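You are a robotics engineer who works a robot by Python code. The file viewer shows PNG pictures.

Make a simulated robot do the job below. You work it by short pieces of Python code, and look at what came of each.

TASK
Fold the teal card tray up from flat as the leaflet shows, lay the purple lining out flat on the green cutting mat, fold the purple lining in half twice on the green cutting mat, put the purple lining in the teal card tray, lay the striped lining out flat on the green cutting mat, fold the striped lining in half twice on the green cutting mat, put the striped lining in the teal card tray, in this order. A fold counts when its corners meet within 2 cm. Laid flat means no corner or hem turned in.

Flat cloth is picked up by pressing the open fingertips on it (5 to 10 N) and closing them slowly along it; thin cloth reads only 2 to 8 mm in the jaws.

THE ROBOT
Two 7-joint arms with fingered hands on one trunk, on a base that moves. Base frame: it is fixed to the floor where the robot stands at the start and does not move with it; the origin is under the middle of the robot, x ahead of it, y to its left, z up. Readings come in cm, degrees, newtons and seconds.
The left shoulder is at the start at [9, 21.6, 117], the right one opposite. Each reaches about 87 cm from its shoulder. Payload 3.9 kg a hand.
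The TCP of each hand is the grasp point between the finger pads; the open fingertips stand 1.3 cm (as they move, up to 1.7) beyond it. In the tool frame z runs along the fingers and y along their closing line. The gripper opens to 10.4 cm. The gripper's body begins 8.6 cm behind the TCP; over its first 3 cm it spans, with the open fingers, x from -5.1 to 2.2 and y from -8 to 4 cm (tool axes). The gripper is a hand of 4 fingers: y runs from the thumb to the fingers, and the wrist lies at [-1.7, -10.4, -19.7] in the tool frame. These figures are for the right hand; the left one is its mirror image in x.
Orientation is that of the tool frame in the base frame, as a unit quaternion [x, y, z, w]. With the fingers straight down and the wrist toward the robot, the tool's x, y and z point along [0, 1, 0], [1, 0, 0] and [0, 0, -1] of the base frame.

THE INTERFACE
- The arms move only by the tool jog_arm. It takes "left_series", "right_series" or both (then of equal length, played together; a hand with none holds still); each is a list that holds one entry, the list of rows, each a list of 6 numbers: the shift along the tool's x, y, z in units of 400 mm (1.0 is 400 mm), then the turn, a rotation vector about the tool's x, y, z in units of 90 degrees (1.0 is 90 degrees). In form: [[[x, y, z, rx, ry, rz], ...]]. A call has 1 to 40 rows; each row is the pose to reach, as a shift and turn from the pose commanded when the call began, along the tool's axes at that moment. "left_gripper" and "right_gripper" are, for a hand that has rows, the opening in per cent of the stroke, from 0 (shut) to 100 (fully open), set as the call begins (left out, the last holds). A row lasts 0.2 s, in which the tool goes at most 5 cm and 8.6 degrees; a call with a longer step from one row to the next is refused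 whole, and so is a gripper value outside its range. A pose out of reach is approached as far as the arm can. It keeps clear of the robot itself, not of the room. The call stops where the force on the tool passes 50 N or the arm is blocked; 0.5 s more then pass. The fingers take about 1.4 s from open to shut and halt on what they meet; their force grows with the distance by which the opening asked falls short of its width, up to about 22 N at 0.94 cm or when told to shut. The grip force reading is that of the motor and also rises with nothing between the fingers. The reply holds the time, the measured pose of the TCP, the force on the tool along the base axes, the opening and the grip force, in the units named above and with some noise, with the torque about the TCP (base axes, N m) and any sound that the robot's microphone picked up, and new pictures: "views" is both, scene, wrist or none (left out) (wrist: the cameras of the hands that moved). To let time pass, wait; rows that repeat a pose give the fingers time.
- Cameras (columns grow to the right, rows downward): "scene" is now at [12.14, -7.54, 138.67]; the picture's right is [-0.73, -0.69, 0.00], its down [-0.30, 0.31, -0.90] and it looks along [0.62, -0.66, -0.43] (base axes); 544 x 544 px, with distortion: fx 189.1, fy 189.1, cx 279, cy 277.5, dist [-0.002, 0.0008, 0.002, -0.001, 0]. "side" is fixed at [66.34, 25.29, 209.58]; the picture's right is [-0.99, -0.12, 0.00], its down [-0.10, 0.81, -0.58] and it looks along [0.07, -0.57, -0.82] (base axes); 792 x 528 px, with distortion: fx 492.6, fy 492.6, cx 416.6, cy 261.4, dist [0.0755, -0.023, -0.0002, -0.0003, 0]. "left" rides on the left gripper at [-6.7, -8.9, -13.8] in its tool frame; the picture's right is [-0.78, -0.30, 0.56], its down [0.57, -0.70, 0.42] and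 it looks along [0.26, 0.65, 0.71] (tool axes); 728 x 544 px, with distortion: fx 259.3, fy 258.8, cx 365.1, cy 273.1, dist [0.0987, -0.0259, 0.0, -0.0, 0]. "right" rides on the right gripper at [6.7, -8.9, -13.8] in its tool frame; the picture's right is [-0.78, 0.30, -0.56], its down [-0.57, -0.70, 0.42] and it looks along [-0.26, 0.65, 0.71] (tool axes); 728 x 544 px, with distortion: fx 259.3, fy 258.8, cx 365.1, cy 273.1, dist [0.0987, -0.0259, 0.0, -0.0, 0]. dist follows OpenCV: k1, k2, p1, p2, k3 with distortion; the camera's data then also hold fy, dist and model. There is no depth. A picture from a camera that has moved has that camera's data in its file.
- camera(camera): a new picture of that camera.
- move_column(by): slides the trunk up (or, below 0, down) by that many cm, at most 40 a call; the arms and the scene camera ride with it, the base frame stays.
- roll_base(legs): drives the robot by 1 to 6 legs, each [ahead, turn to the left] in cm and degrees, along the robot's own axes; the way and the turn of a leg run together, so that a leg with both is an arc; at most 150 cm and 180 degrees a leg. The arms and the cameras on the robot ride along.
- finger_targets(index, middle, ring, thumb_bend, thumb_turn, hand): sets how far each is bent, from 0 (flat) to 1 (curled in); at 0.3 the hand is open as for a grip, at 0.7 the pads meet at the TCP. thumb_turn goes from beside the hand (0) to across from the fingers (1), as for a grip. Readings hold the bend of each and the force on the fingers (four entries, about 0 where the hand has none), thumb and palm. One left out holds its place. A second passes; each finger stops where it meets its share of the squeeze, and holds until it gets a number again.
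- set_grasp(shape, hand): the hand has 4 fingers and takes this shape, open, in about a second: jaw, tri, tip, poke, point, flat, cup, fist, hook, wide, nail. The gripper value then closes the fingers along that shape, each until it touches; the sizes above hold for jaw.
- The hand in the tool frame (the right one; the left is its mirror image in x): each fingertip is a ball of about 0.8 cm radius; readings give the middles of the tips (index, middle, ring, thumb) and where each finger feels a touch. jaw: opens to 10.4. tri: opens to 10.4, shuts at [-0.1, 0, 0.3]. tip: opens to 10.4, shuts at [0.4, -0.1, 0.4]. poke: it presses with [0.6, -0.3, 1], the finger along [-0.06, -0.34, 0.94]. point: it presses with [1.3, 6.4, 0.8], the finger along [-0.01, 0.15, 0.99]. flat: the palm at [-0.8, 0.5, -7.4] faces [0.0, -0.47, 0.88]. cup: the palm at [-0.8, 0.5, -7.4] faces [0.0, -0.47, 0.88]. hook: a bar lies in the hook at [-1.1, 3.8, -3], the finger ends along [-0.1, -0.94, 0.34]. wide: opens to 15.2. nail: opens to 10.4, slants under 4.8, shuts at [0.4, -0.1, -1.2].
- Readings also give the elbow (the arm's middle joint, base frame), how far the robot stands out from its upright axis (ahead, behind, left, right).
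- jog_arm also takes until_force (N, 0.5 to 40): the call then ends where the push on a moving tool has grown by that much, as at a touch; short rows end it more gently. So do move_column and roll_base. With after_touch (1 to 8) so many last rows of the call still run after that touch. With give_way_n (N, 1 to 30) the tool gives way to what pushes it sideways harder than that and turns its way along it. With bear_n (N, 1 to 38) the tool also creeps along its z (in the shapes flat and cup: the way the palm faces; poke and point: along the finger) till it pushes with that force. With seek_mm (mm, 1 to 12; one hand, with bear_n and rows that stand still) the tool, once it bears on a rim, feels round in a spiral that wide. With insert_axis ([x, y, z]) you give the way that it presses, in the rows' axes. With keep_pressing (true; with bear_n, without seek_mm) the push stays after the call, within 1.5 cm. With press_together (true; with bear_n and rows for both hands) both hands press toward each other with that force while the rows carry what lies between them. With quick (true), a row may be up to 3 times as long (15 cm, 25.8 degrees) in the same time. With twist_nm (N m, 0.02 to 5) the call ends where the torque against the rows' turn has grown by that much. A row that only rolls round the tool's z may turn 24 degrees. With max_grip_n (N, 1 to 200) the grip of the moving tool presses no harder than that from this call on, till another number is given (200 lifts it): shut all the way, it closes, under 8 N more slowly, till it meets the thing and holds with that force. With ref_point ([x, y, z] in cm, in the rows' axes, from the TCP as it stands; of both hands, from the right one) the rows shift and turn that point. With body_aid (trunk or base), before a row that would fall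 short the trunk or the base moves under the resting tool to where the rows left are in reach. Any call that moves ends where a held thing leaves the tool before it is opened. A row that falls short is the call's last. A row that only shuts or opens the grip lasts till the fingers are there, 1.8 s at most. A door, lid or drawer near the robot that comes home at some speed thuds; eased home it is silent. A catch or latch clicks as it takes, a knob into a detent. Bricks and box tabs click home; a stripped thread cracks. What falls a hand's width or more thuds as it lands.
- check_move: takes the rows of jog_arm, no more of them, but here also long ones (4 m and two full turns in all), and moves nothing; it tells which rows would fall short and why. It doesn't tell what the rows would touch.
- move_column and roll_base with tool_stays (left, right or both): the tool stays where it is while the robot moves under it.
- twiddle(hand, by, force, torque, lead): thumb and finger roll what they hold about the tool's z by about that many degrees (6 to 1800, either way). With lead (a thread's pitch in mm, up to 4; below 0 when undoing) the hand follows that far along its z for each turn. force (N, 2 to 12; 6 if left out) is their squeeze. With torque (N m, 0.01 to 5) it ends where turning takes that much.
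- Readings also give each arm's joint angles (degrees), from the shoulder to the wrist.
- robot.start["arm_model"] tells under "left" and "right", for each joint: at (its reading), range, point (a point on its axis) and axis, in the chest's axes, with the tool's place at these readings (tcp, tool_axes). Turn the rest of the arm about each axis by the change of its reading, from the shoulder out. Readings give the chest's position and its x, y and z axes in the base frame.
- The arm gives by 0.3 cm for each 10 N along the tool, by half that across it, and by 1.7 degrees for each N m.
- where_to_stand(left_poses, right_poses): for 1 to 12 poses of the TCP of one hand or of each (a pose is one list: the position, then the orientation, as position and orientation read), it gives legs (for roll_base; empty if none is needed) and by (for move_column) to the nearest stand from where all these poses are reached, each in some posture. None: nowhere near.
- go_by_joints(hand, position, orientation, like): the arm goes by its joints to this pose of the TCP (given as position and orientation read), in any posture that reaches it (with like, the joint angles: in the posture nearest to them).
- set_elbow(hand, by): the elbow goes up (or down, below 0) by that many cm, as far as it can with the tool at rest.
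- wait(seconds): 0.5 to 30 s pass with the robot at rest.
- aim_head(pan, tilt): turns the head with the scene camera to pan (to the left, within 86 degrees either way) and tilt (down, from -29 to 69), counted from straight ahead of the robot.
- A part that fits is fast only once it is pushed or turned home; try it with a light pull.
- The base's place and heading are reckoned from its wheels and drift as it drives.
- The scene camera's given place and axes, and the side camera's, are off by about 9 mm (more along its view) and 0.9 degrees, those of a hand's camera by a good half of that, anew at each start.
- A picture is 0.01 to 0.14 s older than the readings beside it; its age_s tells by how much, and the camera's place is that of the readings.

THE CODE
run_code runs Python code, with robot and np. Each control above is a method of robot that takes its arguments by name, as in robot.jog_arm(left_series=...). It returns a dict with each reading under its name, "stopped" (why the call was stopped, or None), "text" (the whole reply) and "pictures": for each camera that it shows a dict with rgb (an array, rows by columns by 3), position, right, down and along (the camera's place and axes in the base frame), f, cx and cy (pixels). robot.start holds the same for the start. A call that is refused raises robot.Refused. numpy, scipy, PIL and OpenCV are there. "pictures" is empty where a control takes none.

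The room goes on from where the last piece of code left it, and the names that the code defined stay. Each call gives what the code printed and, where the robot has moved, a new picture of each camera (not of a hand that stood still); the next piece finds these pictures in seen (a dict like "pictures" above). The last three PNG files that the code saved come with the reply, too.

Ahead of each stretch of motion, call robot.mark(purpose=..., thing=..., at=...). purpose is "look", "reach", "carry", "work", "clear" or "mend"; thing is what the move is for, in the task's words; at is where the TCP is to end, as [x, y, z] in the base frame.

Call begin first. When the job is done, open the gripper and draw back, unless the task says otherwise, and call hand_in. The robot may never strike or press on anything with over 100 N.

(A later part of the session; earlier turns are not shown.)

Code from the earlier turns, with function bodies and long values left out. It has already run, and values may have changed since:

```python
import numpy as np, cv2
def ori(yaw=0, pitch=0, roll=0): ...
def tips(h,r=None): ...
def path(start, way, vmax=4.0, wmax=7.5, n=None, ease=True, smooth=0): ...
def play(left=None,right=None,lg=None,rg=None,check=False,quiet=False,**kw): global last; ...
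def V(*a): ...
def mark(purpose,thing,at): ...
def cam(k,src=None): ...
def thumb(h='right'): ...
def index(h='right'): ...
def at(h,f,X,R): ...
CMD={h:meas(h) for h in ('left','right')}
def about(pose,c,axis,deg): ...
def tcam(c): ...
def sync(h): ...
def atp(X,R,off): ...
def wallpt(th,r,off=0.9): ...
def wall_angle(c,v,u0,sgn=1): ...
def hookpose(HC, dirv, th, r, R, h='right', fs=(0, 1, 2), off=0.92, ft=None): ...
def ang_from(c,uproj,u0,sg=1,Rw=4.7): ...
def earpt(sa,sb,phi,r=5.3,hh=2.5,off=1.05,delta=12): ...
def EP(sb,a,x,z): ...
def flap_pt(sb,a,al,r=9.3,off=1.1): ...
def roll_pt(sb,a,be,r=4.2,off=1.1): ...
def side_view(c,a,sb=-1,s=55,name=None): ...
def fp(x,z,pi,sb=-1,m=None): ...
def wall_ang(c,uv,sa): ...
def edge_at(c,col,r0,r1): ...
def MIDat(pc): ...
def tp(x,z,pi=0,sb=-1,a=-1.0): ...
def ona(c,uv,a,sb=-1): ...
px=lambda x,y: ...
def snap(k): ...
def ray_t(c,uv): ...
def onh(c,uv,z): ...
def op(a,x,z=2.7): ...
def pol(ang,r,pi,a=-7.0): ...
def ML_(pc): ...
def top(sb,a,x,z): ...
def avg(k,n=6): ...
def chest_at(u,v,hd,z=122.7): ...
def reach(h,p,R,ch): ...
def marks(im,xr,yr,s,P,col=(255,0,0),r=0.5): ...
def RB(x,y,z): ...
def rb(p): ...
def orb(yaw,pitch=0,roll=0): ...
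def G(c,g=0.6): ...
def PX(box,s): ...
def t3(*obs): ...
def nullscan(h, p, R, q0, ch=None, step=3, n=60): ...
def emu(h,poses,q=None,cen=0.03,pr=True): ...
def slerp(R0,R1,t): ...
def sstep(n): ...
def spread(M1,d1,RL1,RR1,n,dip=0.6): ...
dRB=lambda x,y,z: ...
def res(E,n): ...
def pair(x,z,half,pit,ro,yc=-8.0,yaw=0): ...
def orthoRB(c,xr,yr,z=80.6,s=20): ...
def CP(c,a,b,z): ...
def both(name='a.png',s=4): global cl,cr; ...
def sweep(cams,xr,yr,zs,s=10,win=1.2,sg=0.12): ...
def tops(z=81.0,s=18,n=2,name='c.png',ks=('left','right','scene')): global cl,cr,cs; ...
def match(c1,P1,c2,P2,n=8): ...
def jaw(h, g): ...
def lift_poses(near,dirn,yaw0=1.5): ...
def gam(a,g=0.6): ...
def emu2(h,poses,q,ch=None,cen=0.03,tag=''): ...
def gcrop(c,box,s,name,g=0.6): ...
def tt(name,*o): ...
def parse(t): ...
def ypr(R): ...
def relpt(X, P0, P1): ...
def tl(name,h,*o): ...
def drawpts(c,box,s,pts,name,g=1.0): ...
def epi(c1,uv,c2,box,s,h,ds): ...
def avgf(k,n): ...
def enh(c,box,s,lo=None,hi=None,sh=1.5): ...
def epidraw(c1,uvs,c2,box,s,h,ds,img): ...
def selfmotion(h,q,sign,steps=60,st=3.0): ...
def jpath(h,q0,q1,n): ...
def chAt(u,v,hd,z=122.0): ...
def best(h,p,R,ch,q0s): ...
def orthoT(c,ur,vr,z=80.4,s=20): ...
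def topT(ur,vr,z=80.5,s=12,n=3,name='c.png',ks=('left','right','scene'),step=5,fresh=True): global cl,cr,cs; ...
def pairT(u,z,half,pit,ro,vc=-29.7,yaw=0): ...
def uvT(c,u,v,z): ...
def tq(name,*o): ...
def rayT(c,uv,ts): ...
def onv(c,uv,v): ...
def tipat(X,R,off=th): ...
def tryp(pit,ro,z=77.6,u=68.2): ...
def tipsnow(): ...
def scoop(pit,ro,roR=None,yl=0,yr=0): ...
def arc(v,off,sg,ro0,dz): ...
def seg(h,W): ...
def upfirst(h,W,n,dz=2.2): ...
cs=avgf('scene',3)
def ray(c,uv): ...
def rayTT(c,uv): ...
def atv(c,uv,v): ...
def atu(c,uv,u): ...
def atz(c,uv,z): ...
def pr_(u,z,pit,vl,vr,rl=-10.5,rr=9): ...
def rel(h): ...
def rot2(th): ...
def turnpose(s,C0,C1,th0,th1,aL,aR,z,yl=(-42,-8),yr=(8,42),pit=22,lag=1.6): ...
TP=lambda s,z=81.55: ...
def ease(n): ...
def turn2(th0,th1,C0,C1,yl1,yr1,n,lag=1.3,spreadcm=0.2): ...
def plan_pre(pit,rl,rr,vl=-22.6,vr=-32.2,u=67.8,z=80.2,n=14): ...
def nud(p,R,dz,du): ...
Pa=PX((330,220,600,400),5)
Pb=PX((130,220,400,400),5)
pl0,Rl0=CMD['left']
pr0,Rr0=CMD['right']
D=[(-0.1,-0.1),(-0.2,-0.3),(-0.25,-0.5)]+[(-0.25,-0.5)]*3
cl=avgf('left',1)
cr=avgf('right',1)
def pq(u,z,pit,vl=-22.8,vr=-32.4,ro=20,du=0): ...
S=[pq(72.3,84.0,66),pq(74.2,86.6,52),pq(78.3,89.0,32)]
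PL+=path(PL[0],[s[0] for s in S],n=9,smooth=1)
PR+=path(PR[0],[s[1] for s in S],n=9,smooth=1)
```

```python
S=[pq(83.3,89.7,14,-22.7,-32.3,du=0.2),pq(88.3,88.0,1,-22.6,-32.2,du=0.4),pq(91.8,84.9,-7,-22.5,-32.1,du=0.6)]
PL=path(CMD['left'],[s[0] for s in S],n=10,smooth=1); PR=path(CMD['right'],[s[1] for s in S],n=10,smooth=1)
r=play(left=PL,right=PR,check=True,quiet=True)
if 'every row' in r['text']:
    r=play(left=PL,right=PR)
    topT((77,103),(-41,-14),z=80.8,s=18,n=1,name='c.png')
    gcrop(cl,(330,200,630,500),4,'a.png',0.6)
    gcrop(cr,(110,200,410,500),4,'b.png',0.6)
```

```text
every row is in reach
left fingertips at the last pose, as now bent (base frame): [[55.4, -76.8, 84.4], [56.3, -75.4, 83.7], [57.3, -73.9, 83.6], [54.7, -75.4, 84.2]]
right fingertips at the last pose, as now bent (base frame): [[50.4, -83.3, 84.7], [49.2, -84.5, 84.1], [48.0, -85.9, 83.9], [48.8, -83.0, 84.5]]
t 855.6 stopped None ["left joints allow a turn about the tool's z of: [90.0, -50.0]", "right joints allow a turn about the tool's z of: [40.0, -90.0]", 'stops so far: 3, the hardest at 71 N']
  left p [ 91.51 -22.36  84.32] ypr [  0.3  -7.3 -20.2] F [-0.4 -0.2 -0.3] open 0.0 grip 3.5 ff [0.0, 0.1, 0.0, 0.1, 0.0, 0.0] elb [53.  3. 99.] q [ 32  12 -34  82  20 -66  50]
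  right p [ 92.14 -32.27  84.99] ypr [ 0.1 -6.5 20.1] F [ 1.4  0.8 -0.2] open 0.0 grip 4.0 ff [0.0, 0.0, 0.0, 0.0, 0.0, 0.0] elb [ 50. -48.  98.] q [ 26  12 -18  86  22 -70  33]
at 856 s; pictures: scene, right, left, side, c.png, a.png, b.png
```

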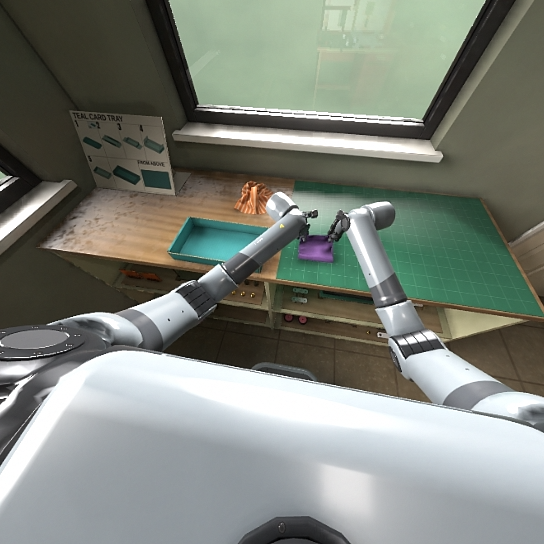

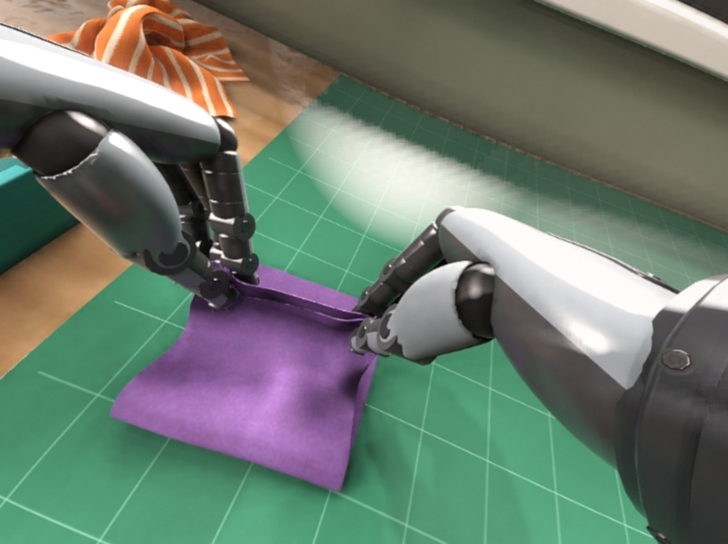

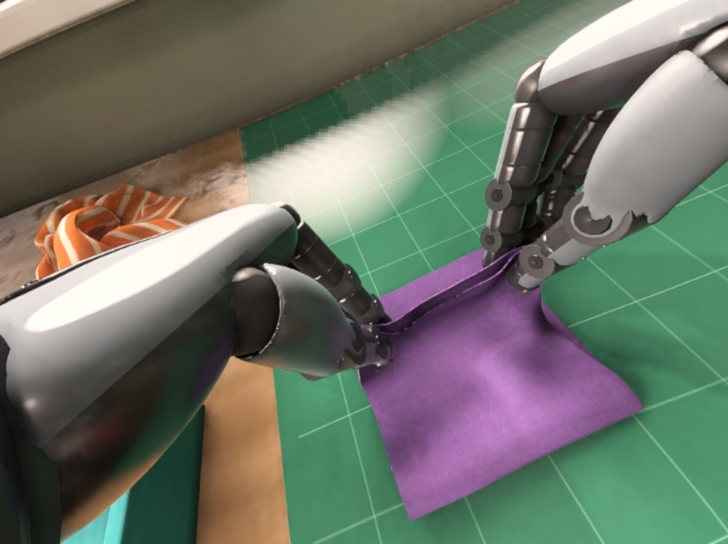

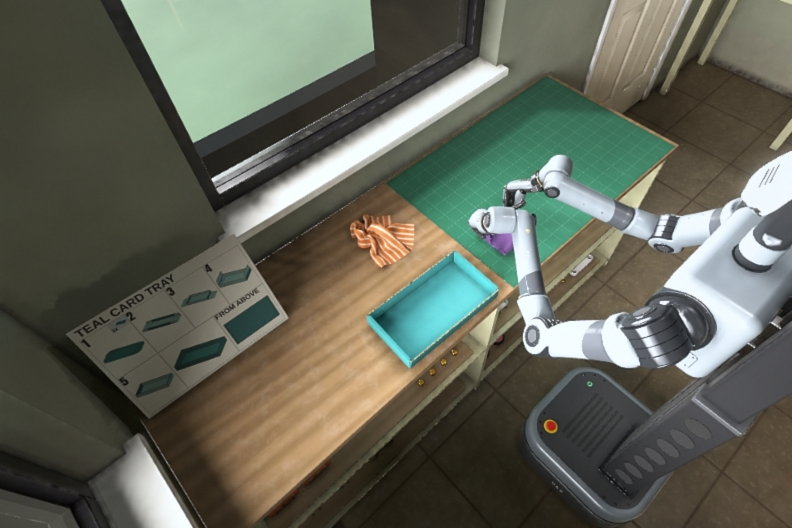

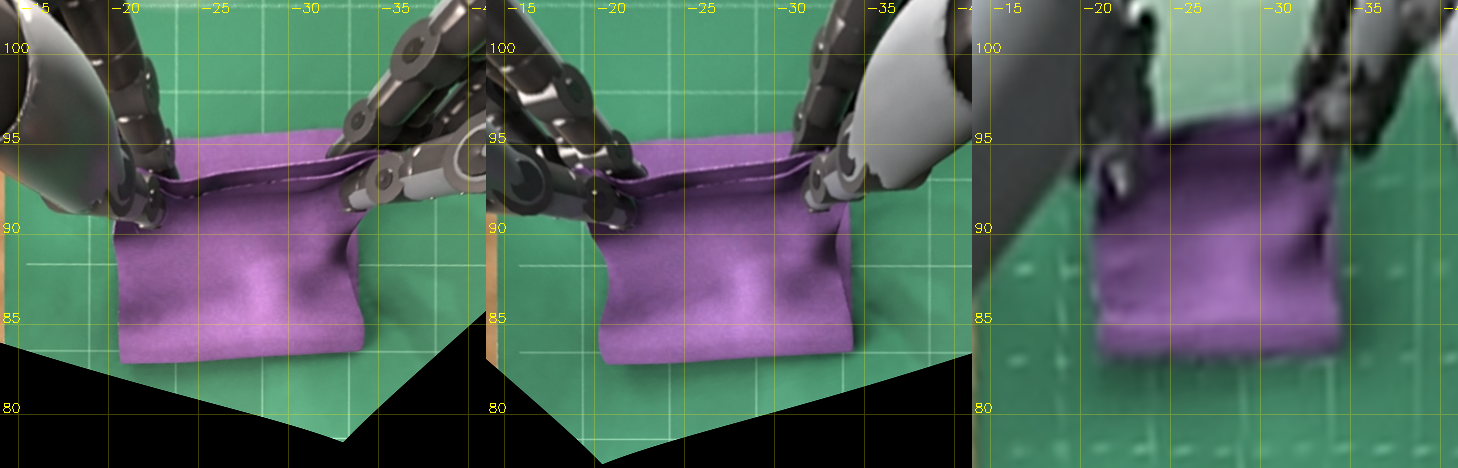

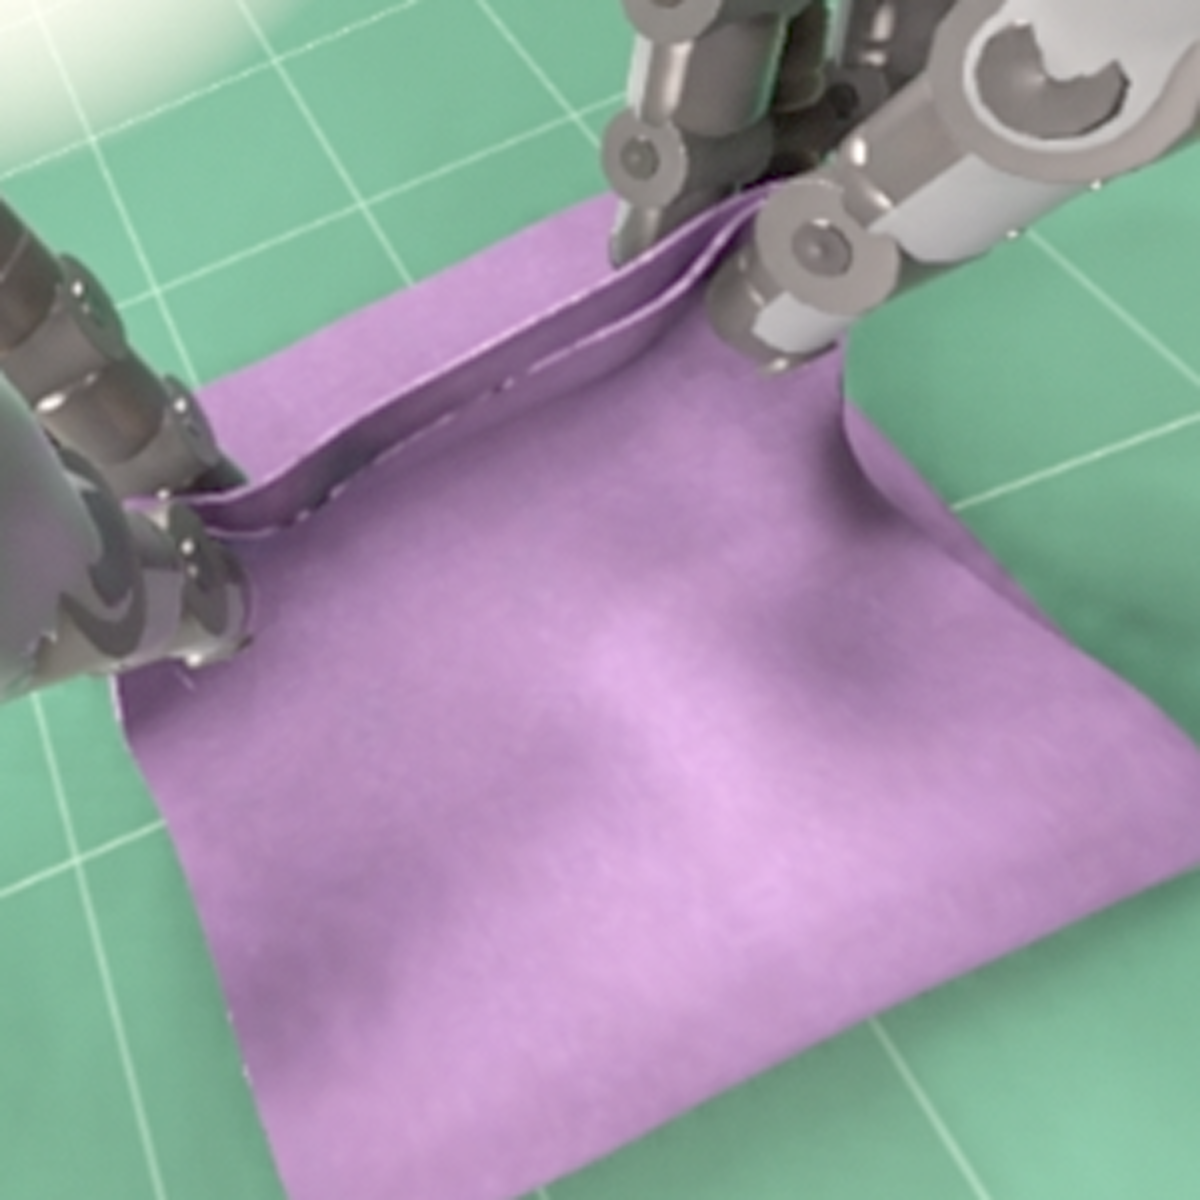

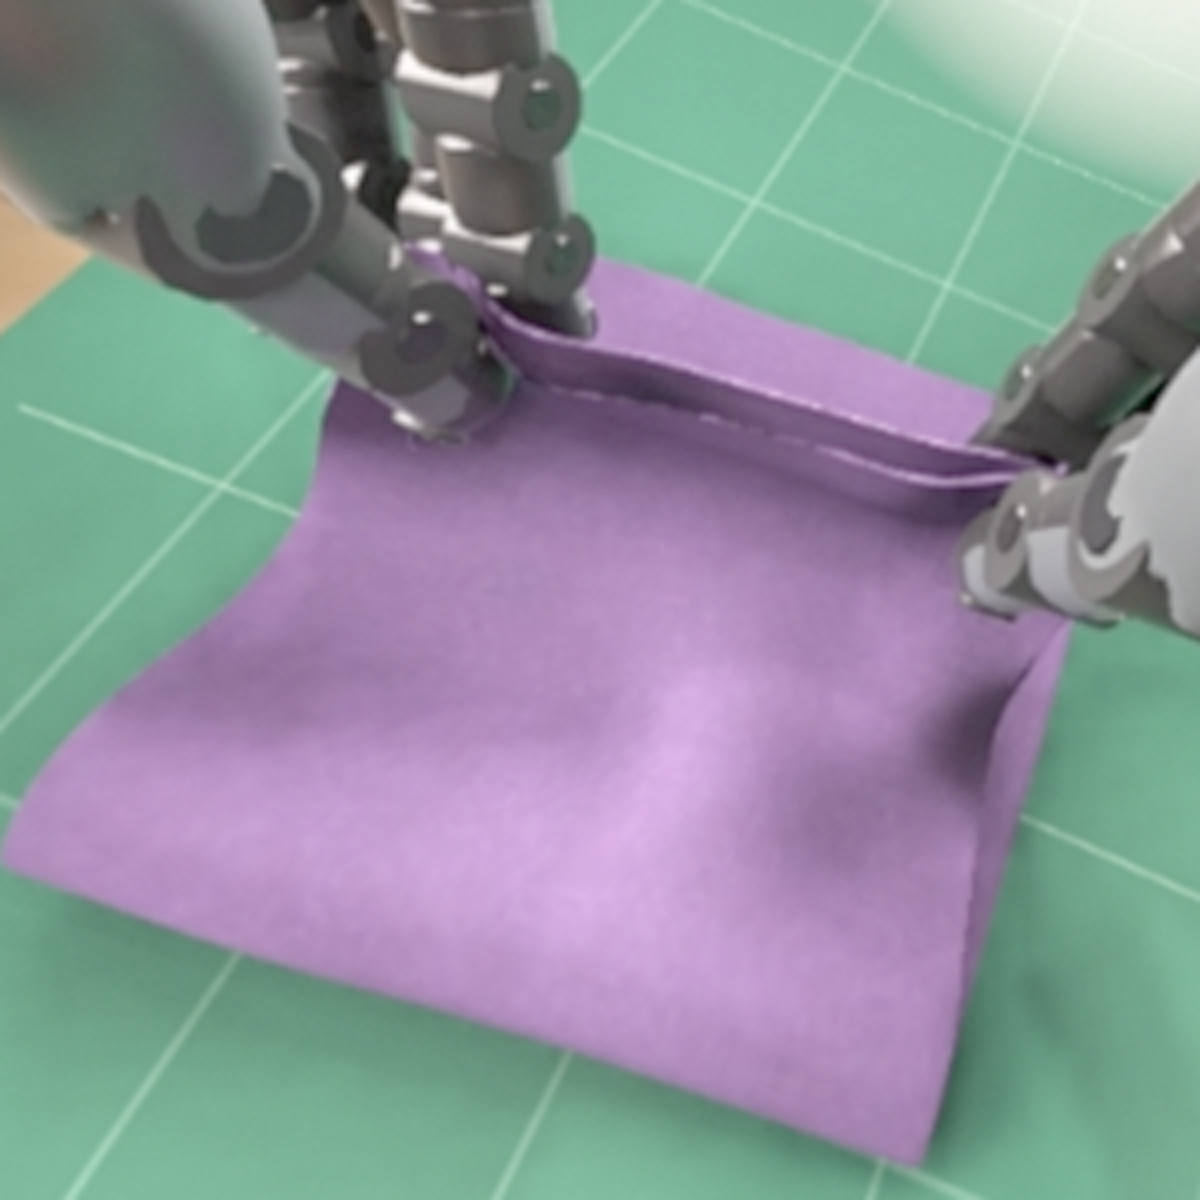

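```python
def pq2(uL,zL,uR,zR,pit,vl,vr,ro=19): return (V(uL,vl,zL),ori(0,pit,-ro)),(V(uR,vr,zR),ori(0,pit,ro))
S=[pq2(93.0,84.1,93.6,83.8,-10,-22.45,-32.0),pq2(93.8,83.2,94.45,82.8,-12,-22.4,-31.95)]
PL=path(CMD['left'],[s[0] for s in S],n=4,smooth=1); PR=path(CMD['right'],[s[1] for s in S],n=4,smooth=1)
r=play(left=PL,right=PR)
print(tips('left'),tips('right'))
topT((77,103),(-41,-14),z=81.0,s=18,n=1,name='c.png')
```

```text
t 856.9 stopped None ["left joints allow a turn about the tool's z of: [70.0, -40.0]", "right joints allow a turn about the tool's z of: [30.0, -60.0]", 'stops so far: 3, the hardest at 71 N']
  left p [ 93.81 -22.23  82.75] ypr [  0.4 -12.  -19.2] F [-0.8 -1.6  0.3] open 0.0 grip 3.2 ff [0.0, 0.0, 0.0, 0.0, 0.0, 0.0] elb [ 56.   2. 102.] q [ 40  12 -36  70  28 -65  49]
  right p [ 94.47 -32.06  82.66] ypr [  0.4 -11.5  18.9] F [0.  1.8 0. ] open 0.0 grip 3.4 ff [0.0, 0.0, 0.1, 0.0, 0.0, 0.0] elb [ 54. -48. 100.] q [ 34  12 -20  72  27 -69  32]
[[ 94.06 -23.08  82.51]
 [ 93.78 -21.31  81.92]
 [ 93.61 -19.42  81.81]
 [ 92.66 -22.28  82.46]] [[ 94.82 -31.34  82.44]
 [ 94.42 -32.96  81.8 ]
 [ 94.27 -34.85  81.74]
 [ 93.26 -32.    82.43]]
at 857 s; pictures: scene, right, left, side, c.png
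```

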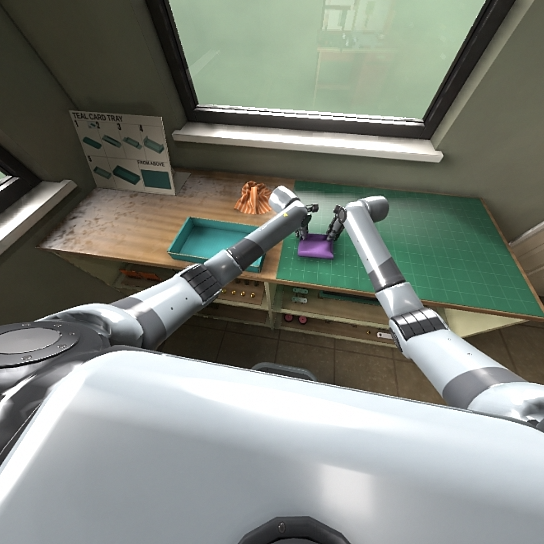

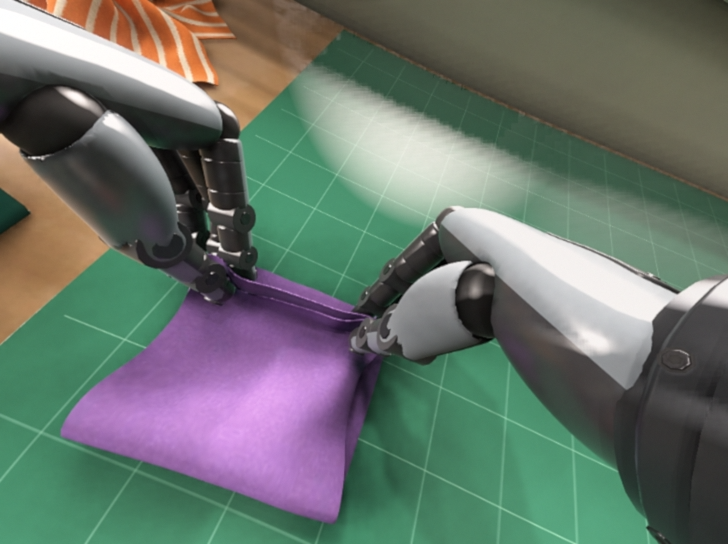

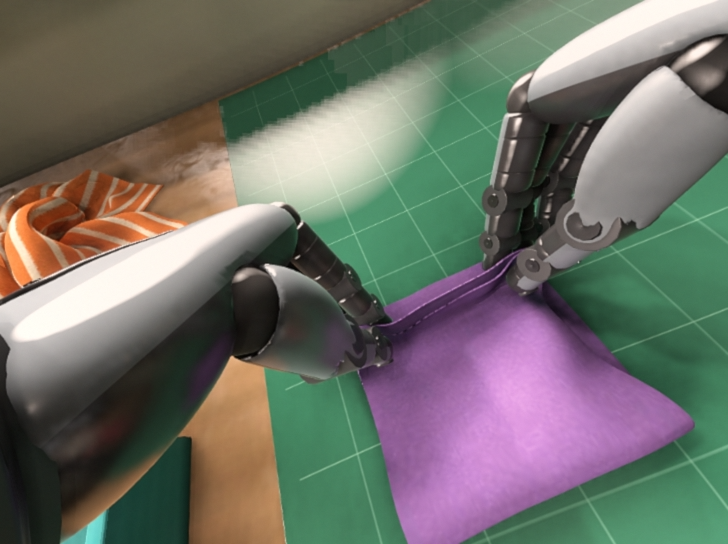

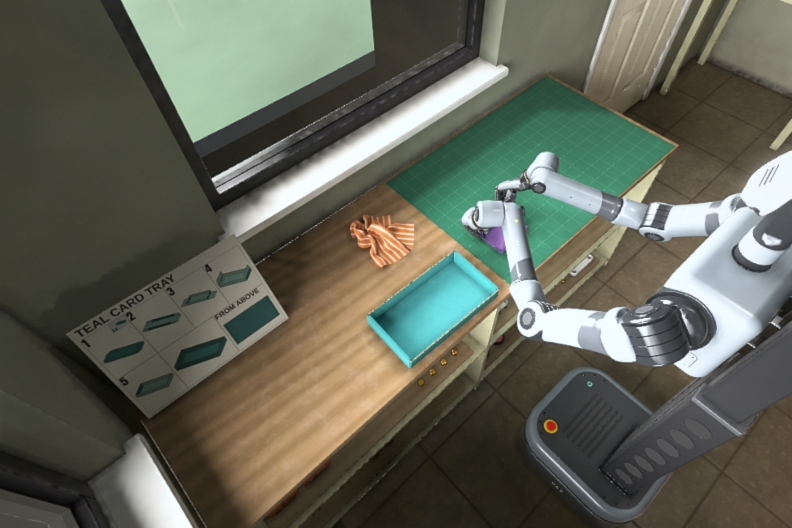

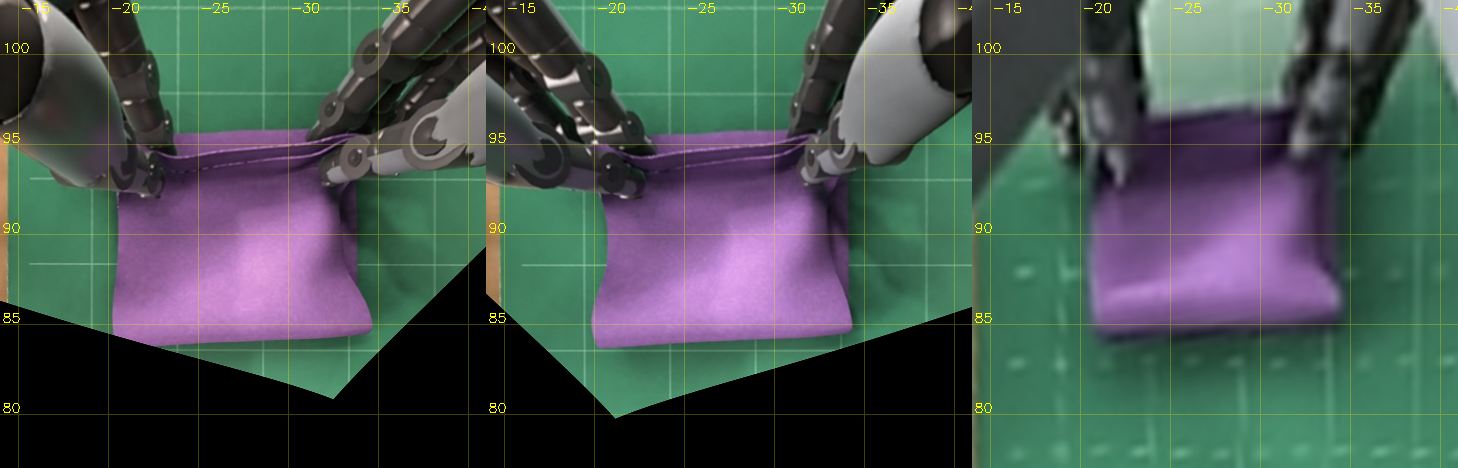

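```python
mark('clear','purple lining',V(93.5,-22,89))
def rel2(h,sg):
    p,R=CMD[h]
    return [(p+V(0.0,0,0.1),R),(p+V(0.1,0,0.4),R),(p+V(0.2,0,0.9),R),(p+V(0.3,0.2*sg,2.0),R),(p+V(0.1,0.8*sg,3.8),R),(p+V(-0.4,1.5*sg,5.3),R),(p+V(-0.8,2*sg,6.0),R)]
r=play(left=rel2('left',1),right=rel2('right',-1),lg=40,rg=40,max_grip_n=11)
topT((77,103),(-41,-14),z=81.0,s=18,n=2,name='c.png')
gcrop(cl,(330,230,630,530),4,'a.png',0.6)
gcrop(cr,(110,230,410,530),4,'b.png',0.6)
```

```text
t 860.1 stopped None ["left joints allow a turn about the tool's z of: [80.0, -80.0]", "right joints allow a turn about the tool's z of: [90.0, -80.0]", 'stops so far: 3, the hardest at 71 N']
  left p [ 93.09 -20.23  88.79] ypr [  0.3 -11.9 -19.1] F [-0.9  0.1  0.4] open 4.05 grip 0.0 ff [0.0, 0.0, 0.1, 0.0, 0.1, 0.0] elb [ 56.   4. 102.] q [ 40  16 -33  81  30 -74  50]
  right p [ 93.59 -33.95  88.81] ypr [  0.5 -11.7  18.9] F [ 0.5 -1.1 -0.8] open 4.0 grip 0.1 ff [0.0, 0.0, 0.1, 0.0, 0.0, 0.0] elb [ 54. -50. 101.] q [ 34  16 -18  82  30 -78  34]
at 860 s; pictures: scene, right, left, side, c.png, a.png, b.png
```

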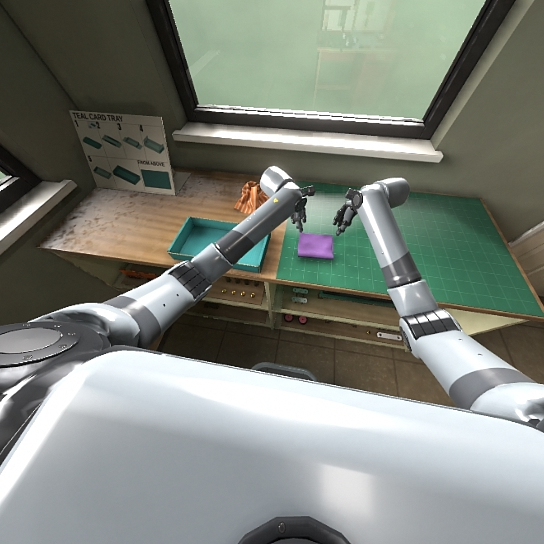

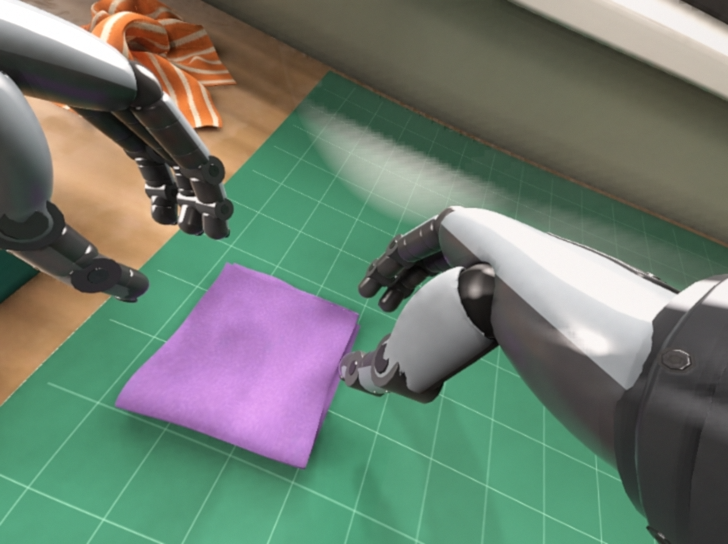

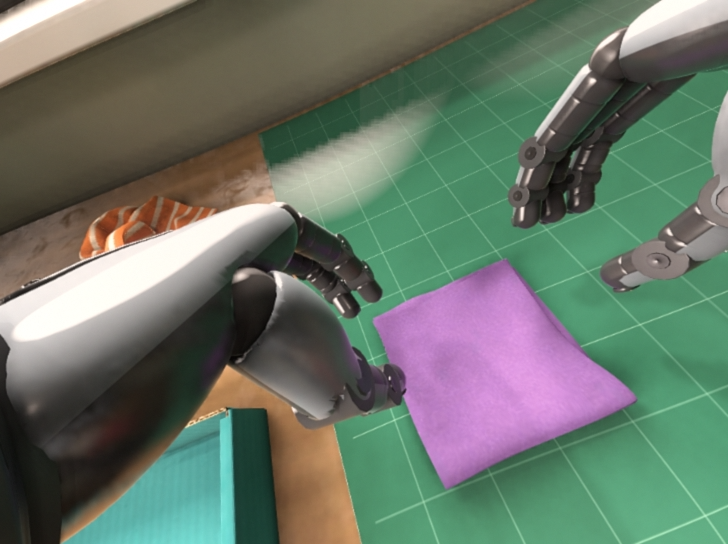

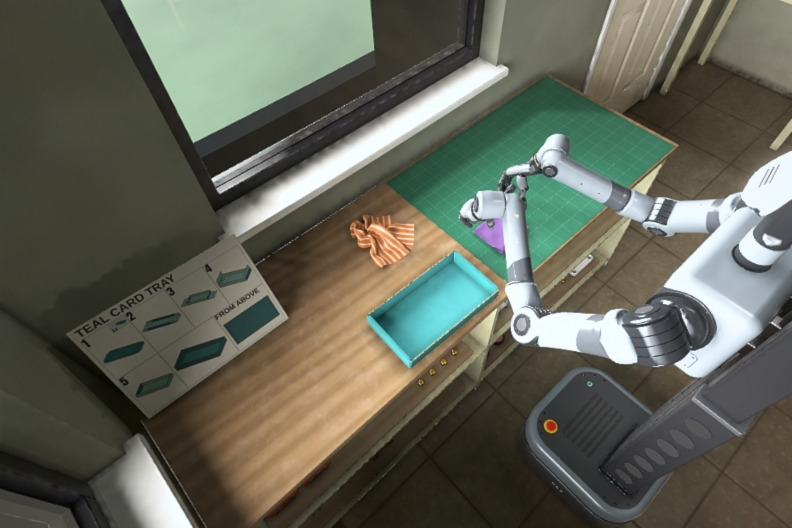

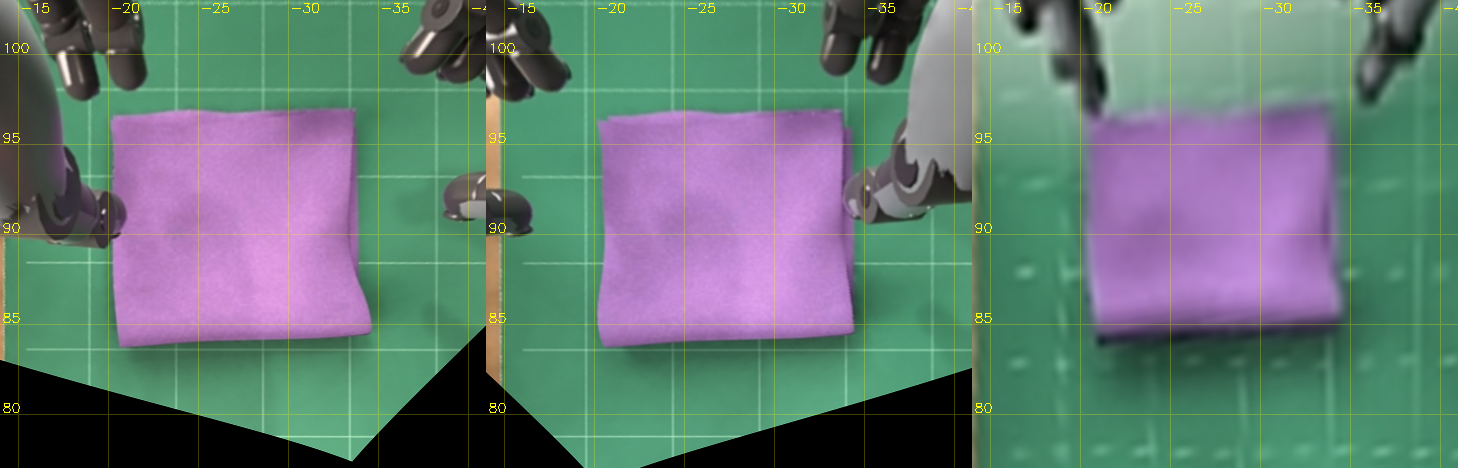

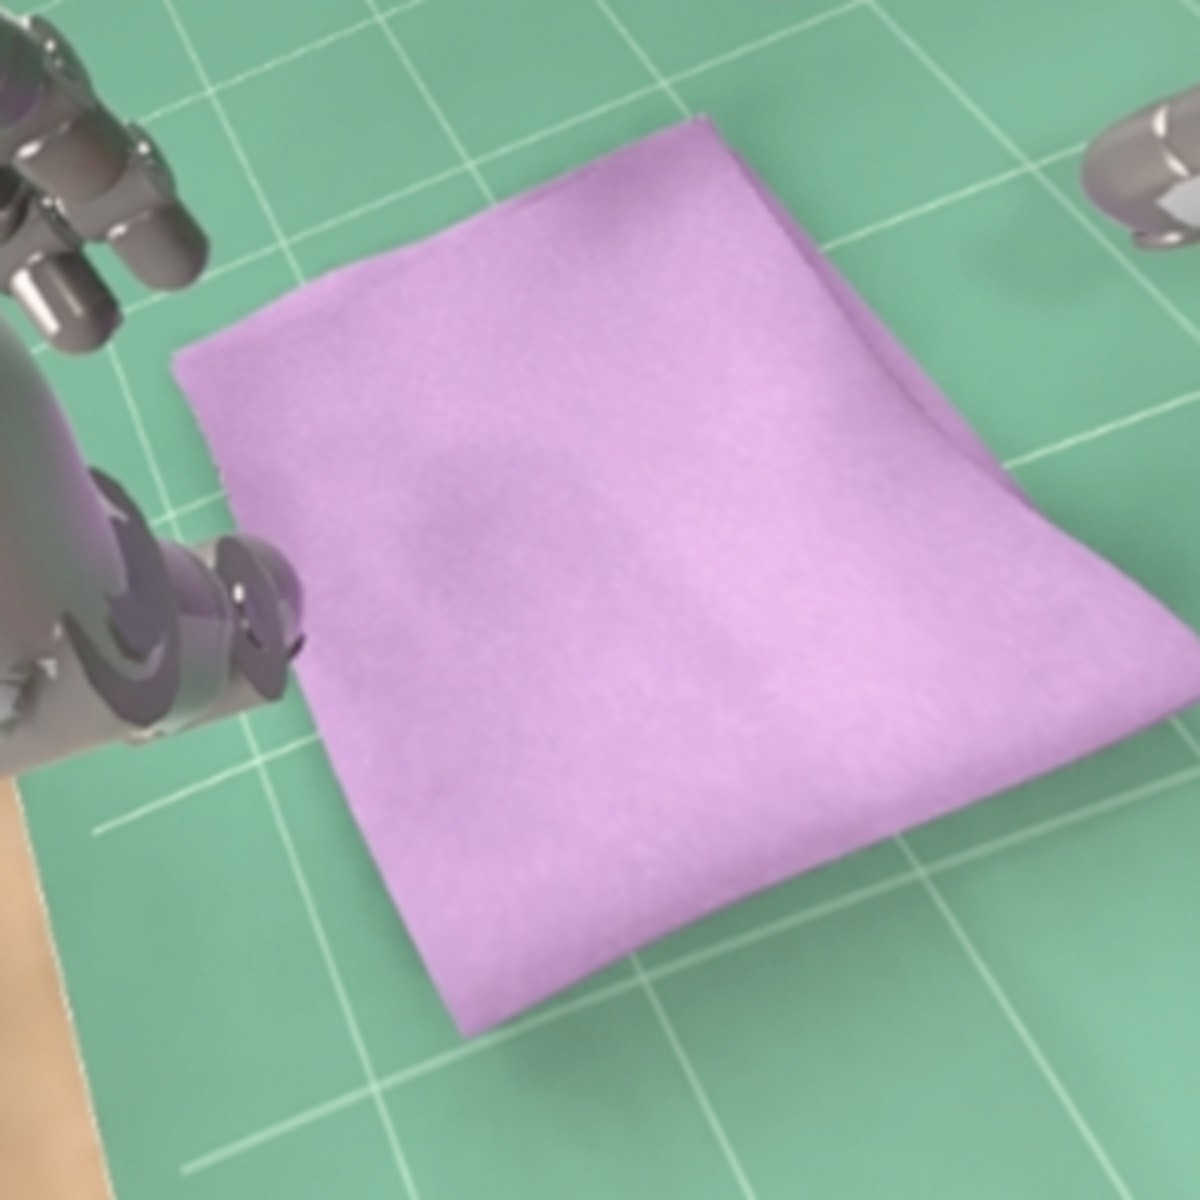

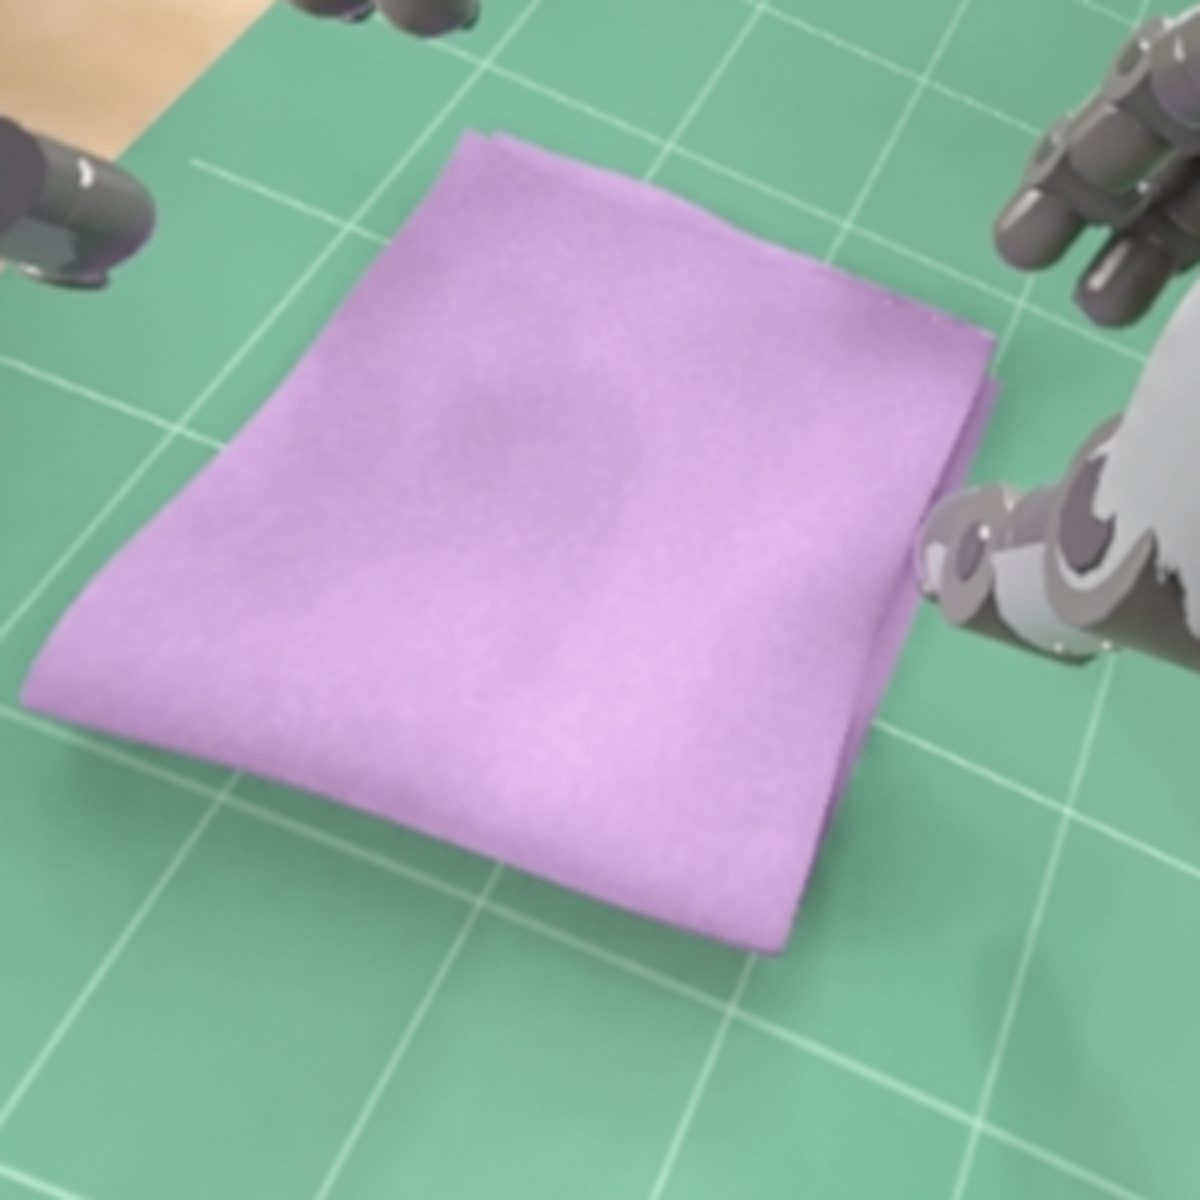

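```python
Pa=PX((330,230,630,530),4); Pb=PX((110,230,410,530),4)
tq('top hem corner (outer)',(cl,Pa(172,360)),(cr,Pb(468,130)))
tq('top hem corner (inner)',(cl,Pa(178,352)),(cr,Pb(498,131)))
tq('top fold corner',(cl,Pa(703,114)),(cr,Pb(997,338)))
print('bottom fold corner',atz(cr,Pb(1001,381),80.7))
tq('near L',(cl,Pa(468,1040)),(cr,Pb(20,697)))
tq('near R',(cl,(637,400)),(cr,Pb(780,956)))
cd=avgf('side',4); gcrop(cd,(460,205,530,265),14,'a.png',0.8)
gcrop(cs,(290,225,345,268),18,'b.png',0.8)
```

```text
top hem corner (outer) [ 96.35 -20.23  81.04] [0.07 0.07]
top hem corner (inner) [ 96.87 -20.37  80.12] [0. 0.]
top fold corner [ 96.98 -33.78  80.82] [0.03 0.03]
bottom fold corner [ 96.02 -34.28  80.7 ]
near L [ 83.84 -20.71  81.42] [0.05 0.05]
near R [ 84.52 -34.42  81.2 ] [0.01 0.01]
at 860 s; pictures: a.png, b.png
```

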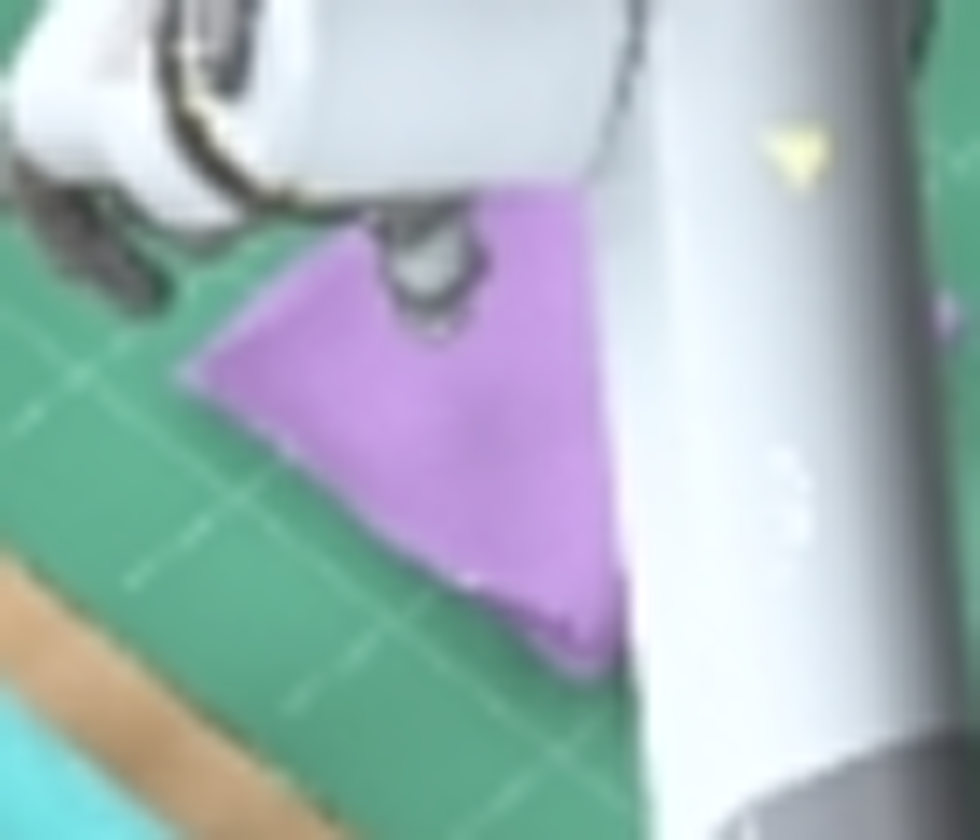

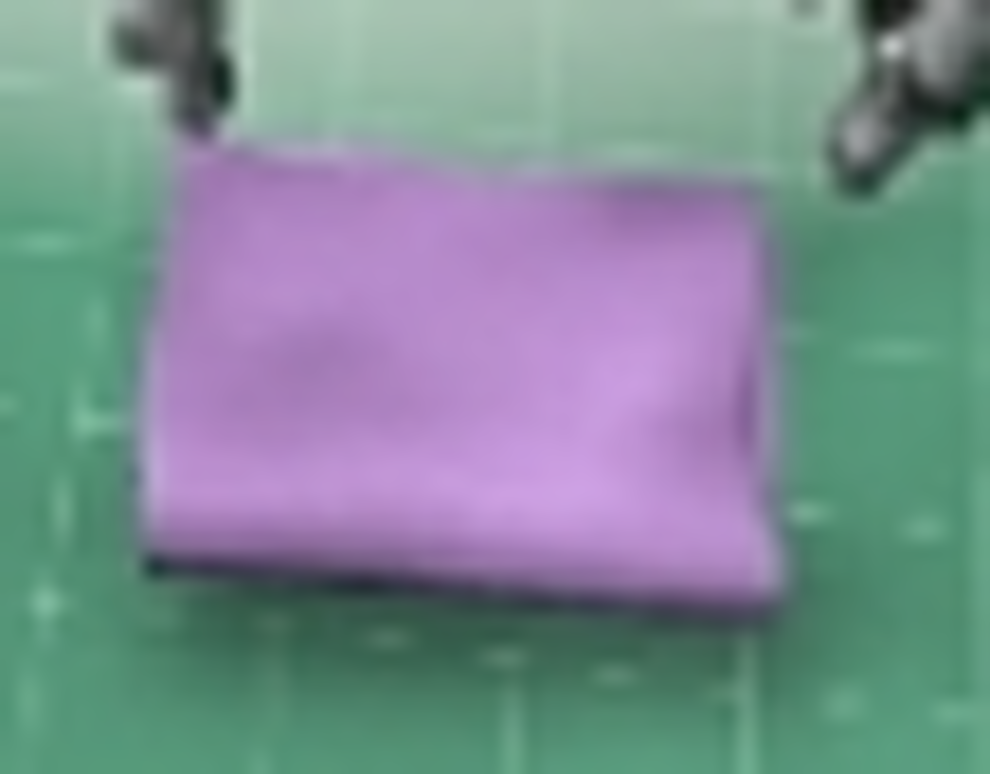

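```python
RS=ori(65,2,0)
S0=(V(91.3,-28.8,82.3),RS); S1=(S0[0]+V(-13.8,0,0),RS)
RLp=ori(0,66,-14)
Lw=(V(72,-17,90),ori(0,38,-16))
Lpre=(V(66.5,-27.0,80.3),RLp)
n=13
PRa=path(CMD['right'],[(V(92,-31,88),ori(40,-2,6)),(S0[0]+V(0,0,2.5),RS),S0],n=n,smooth=1)
PLa=path(CMD['left'],[(V(86,-16,91),ori(0,10,-18)),Lw,(V(66,-22,85),ori(0,56,-15)),Lpre],n=n+3,smooth=1)
PRa=PRa+[PRa[-1]]*3
sl=[(S0[0]+(S1[0]-S0[0])*s,RS) for s in ease(12)]
pin=[(V(70,-27,80),RLp),(V(72.2,-27.2,80),RLp),(V(72.3,-27.2,82.6),RLp)]
r=play(left=PLa+[Lpre]*12+pin,right=PRa+sl+[S1]*3,check=True,quiet=True)
print(max(np.linalg.norm(a[0]-b[0]) for a,b in zip(PLa,PLa[1:])))
```

```text
every row is in reach
left fingertips at the last pose, as now bent (base frame): [[38.3, -68.9, 84.8], [39.8, -67.7, 84.6], [41.4, -66.2, 84.6], [37.1, -66.8, 79.4]]
right fingertips at the last pose, as now bent (base frame): [[42.9, -70.0, 81.9], [43.8, -71.8, 81.9], [44.7, -73.7, 82.3], [38.1, -73.3, 81.8]]
2.9055494760687592
at 860 s; pictures: scene, side
```

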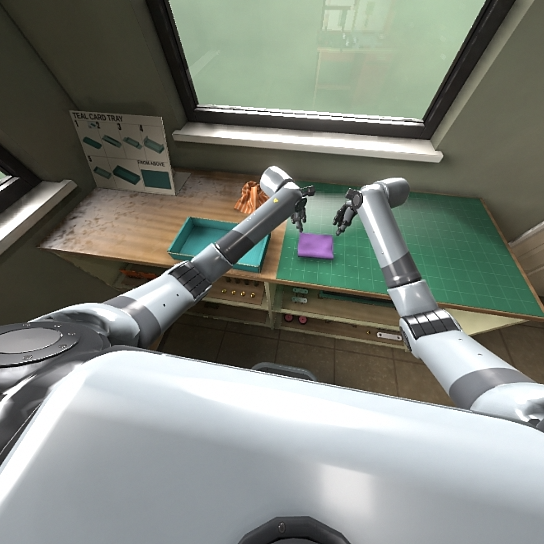

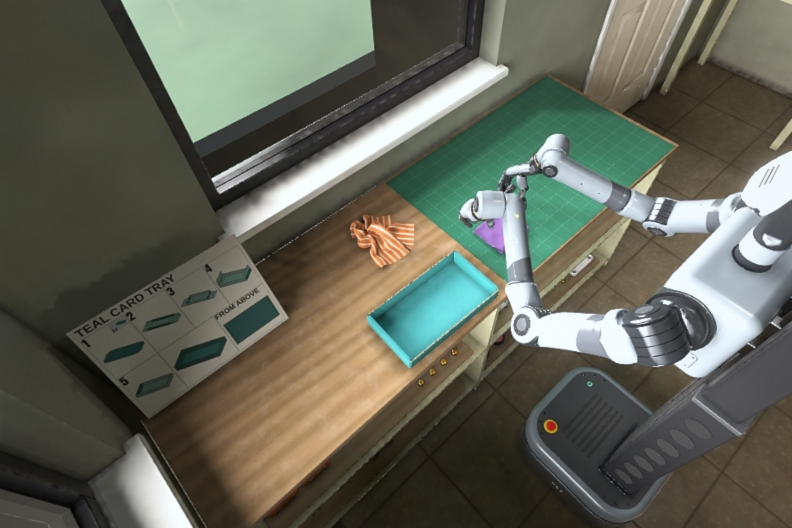

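```python
mark('reach','purple lining',S0[0])
r=play(left=PLa,right=PRa,lg=45,rg=25)
print(tips('right'))
mark('work','purple lining',S1[0])
sl=[S0]*3+[(S0[0]+(S1[0]-S0[0])*s,RS) for s in ease(18)]+[S1]*2
r=play(right=sl,bear_n=3)
print(tips('right'))
topT((62,90),(-41,-14),z=81.0,s=18,n=2,name='c.png',ks=('right','scene'))
cl=avgf('left',2)
gcrop(cl,(300,220,560,420),5,'a.png',0.55)
```

```text
t 864.5 stopped None ["left joints allow a turn about the tool's z of: [280.0, -60.0]", "right joints allow a turn about the tool's z of: [130.0, -40.0]", 'stops so far: 3, the hardest at 71 N']
  left p [ 66.54 -26.88  79.99] ypr [  0.5  65.9 -13.8] F [-0.2 -1.2 -0.4] open 4.62 grip 0.0 ff [0.0, 0.0, 0.1, 0.1, 0.1, 0.0] elb [30.  6. 94.] q [ -12   16  -53   79 -132  -59  145]
  right p [ 91.39 -28.82  82.26] ypr [65.6  2.1 -0.3] F [0.2 0.2 0.2] open 2.69 grip 0.1 ff [0.1, 0.0, 0.0, 0.1, 0.1, 0.0] elb [ 55. -51. 102.] q [ 37  20 -29  75  58 -65 -38]
[[ 91.49 -26.58  81.94]
 [ 93.31 -27.33  81.89]
 [ 95.06 -28.24  82.31]
 [ 90.52 -30.81  81.88]]
t 869.3 stopped None ["right joints allow a turn about the tool's z of: [90.0, -180.0]", 'stops so far: 3, the hardest at 71 N']
  right p [ 77.49 -28.83  81.77] ypr [65.6  2.2 -0.2] F [0.4 0.1 2.8] open 2.72 grip 0.0 ff [0.0, 0.0, 0.1, 0.0, 0.0, 0.1] elb [ 44. -56.  97.] q [ 13  28 -31 109  48 -68 -26]
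[[ 77.59 -26.58  81.46]
 [ 79.41 -27.34  81.41]
 [ 81.16 -28.24  81.82]
 [ 76.62 -30.81  81.39]]
at 869 s; pictures: scene, right, left, side, c.png, a.png
```

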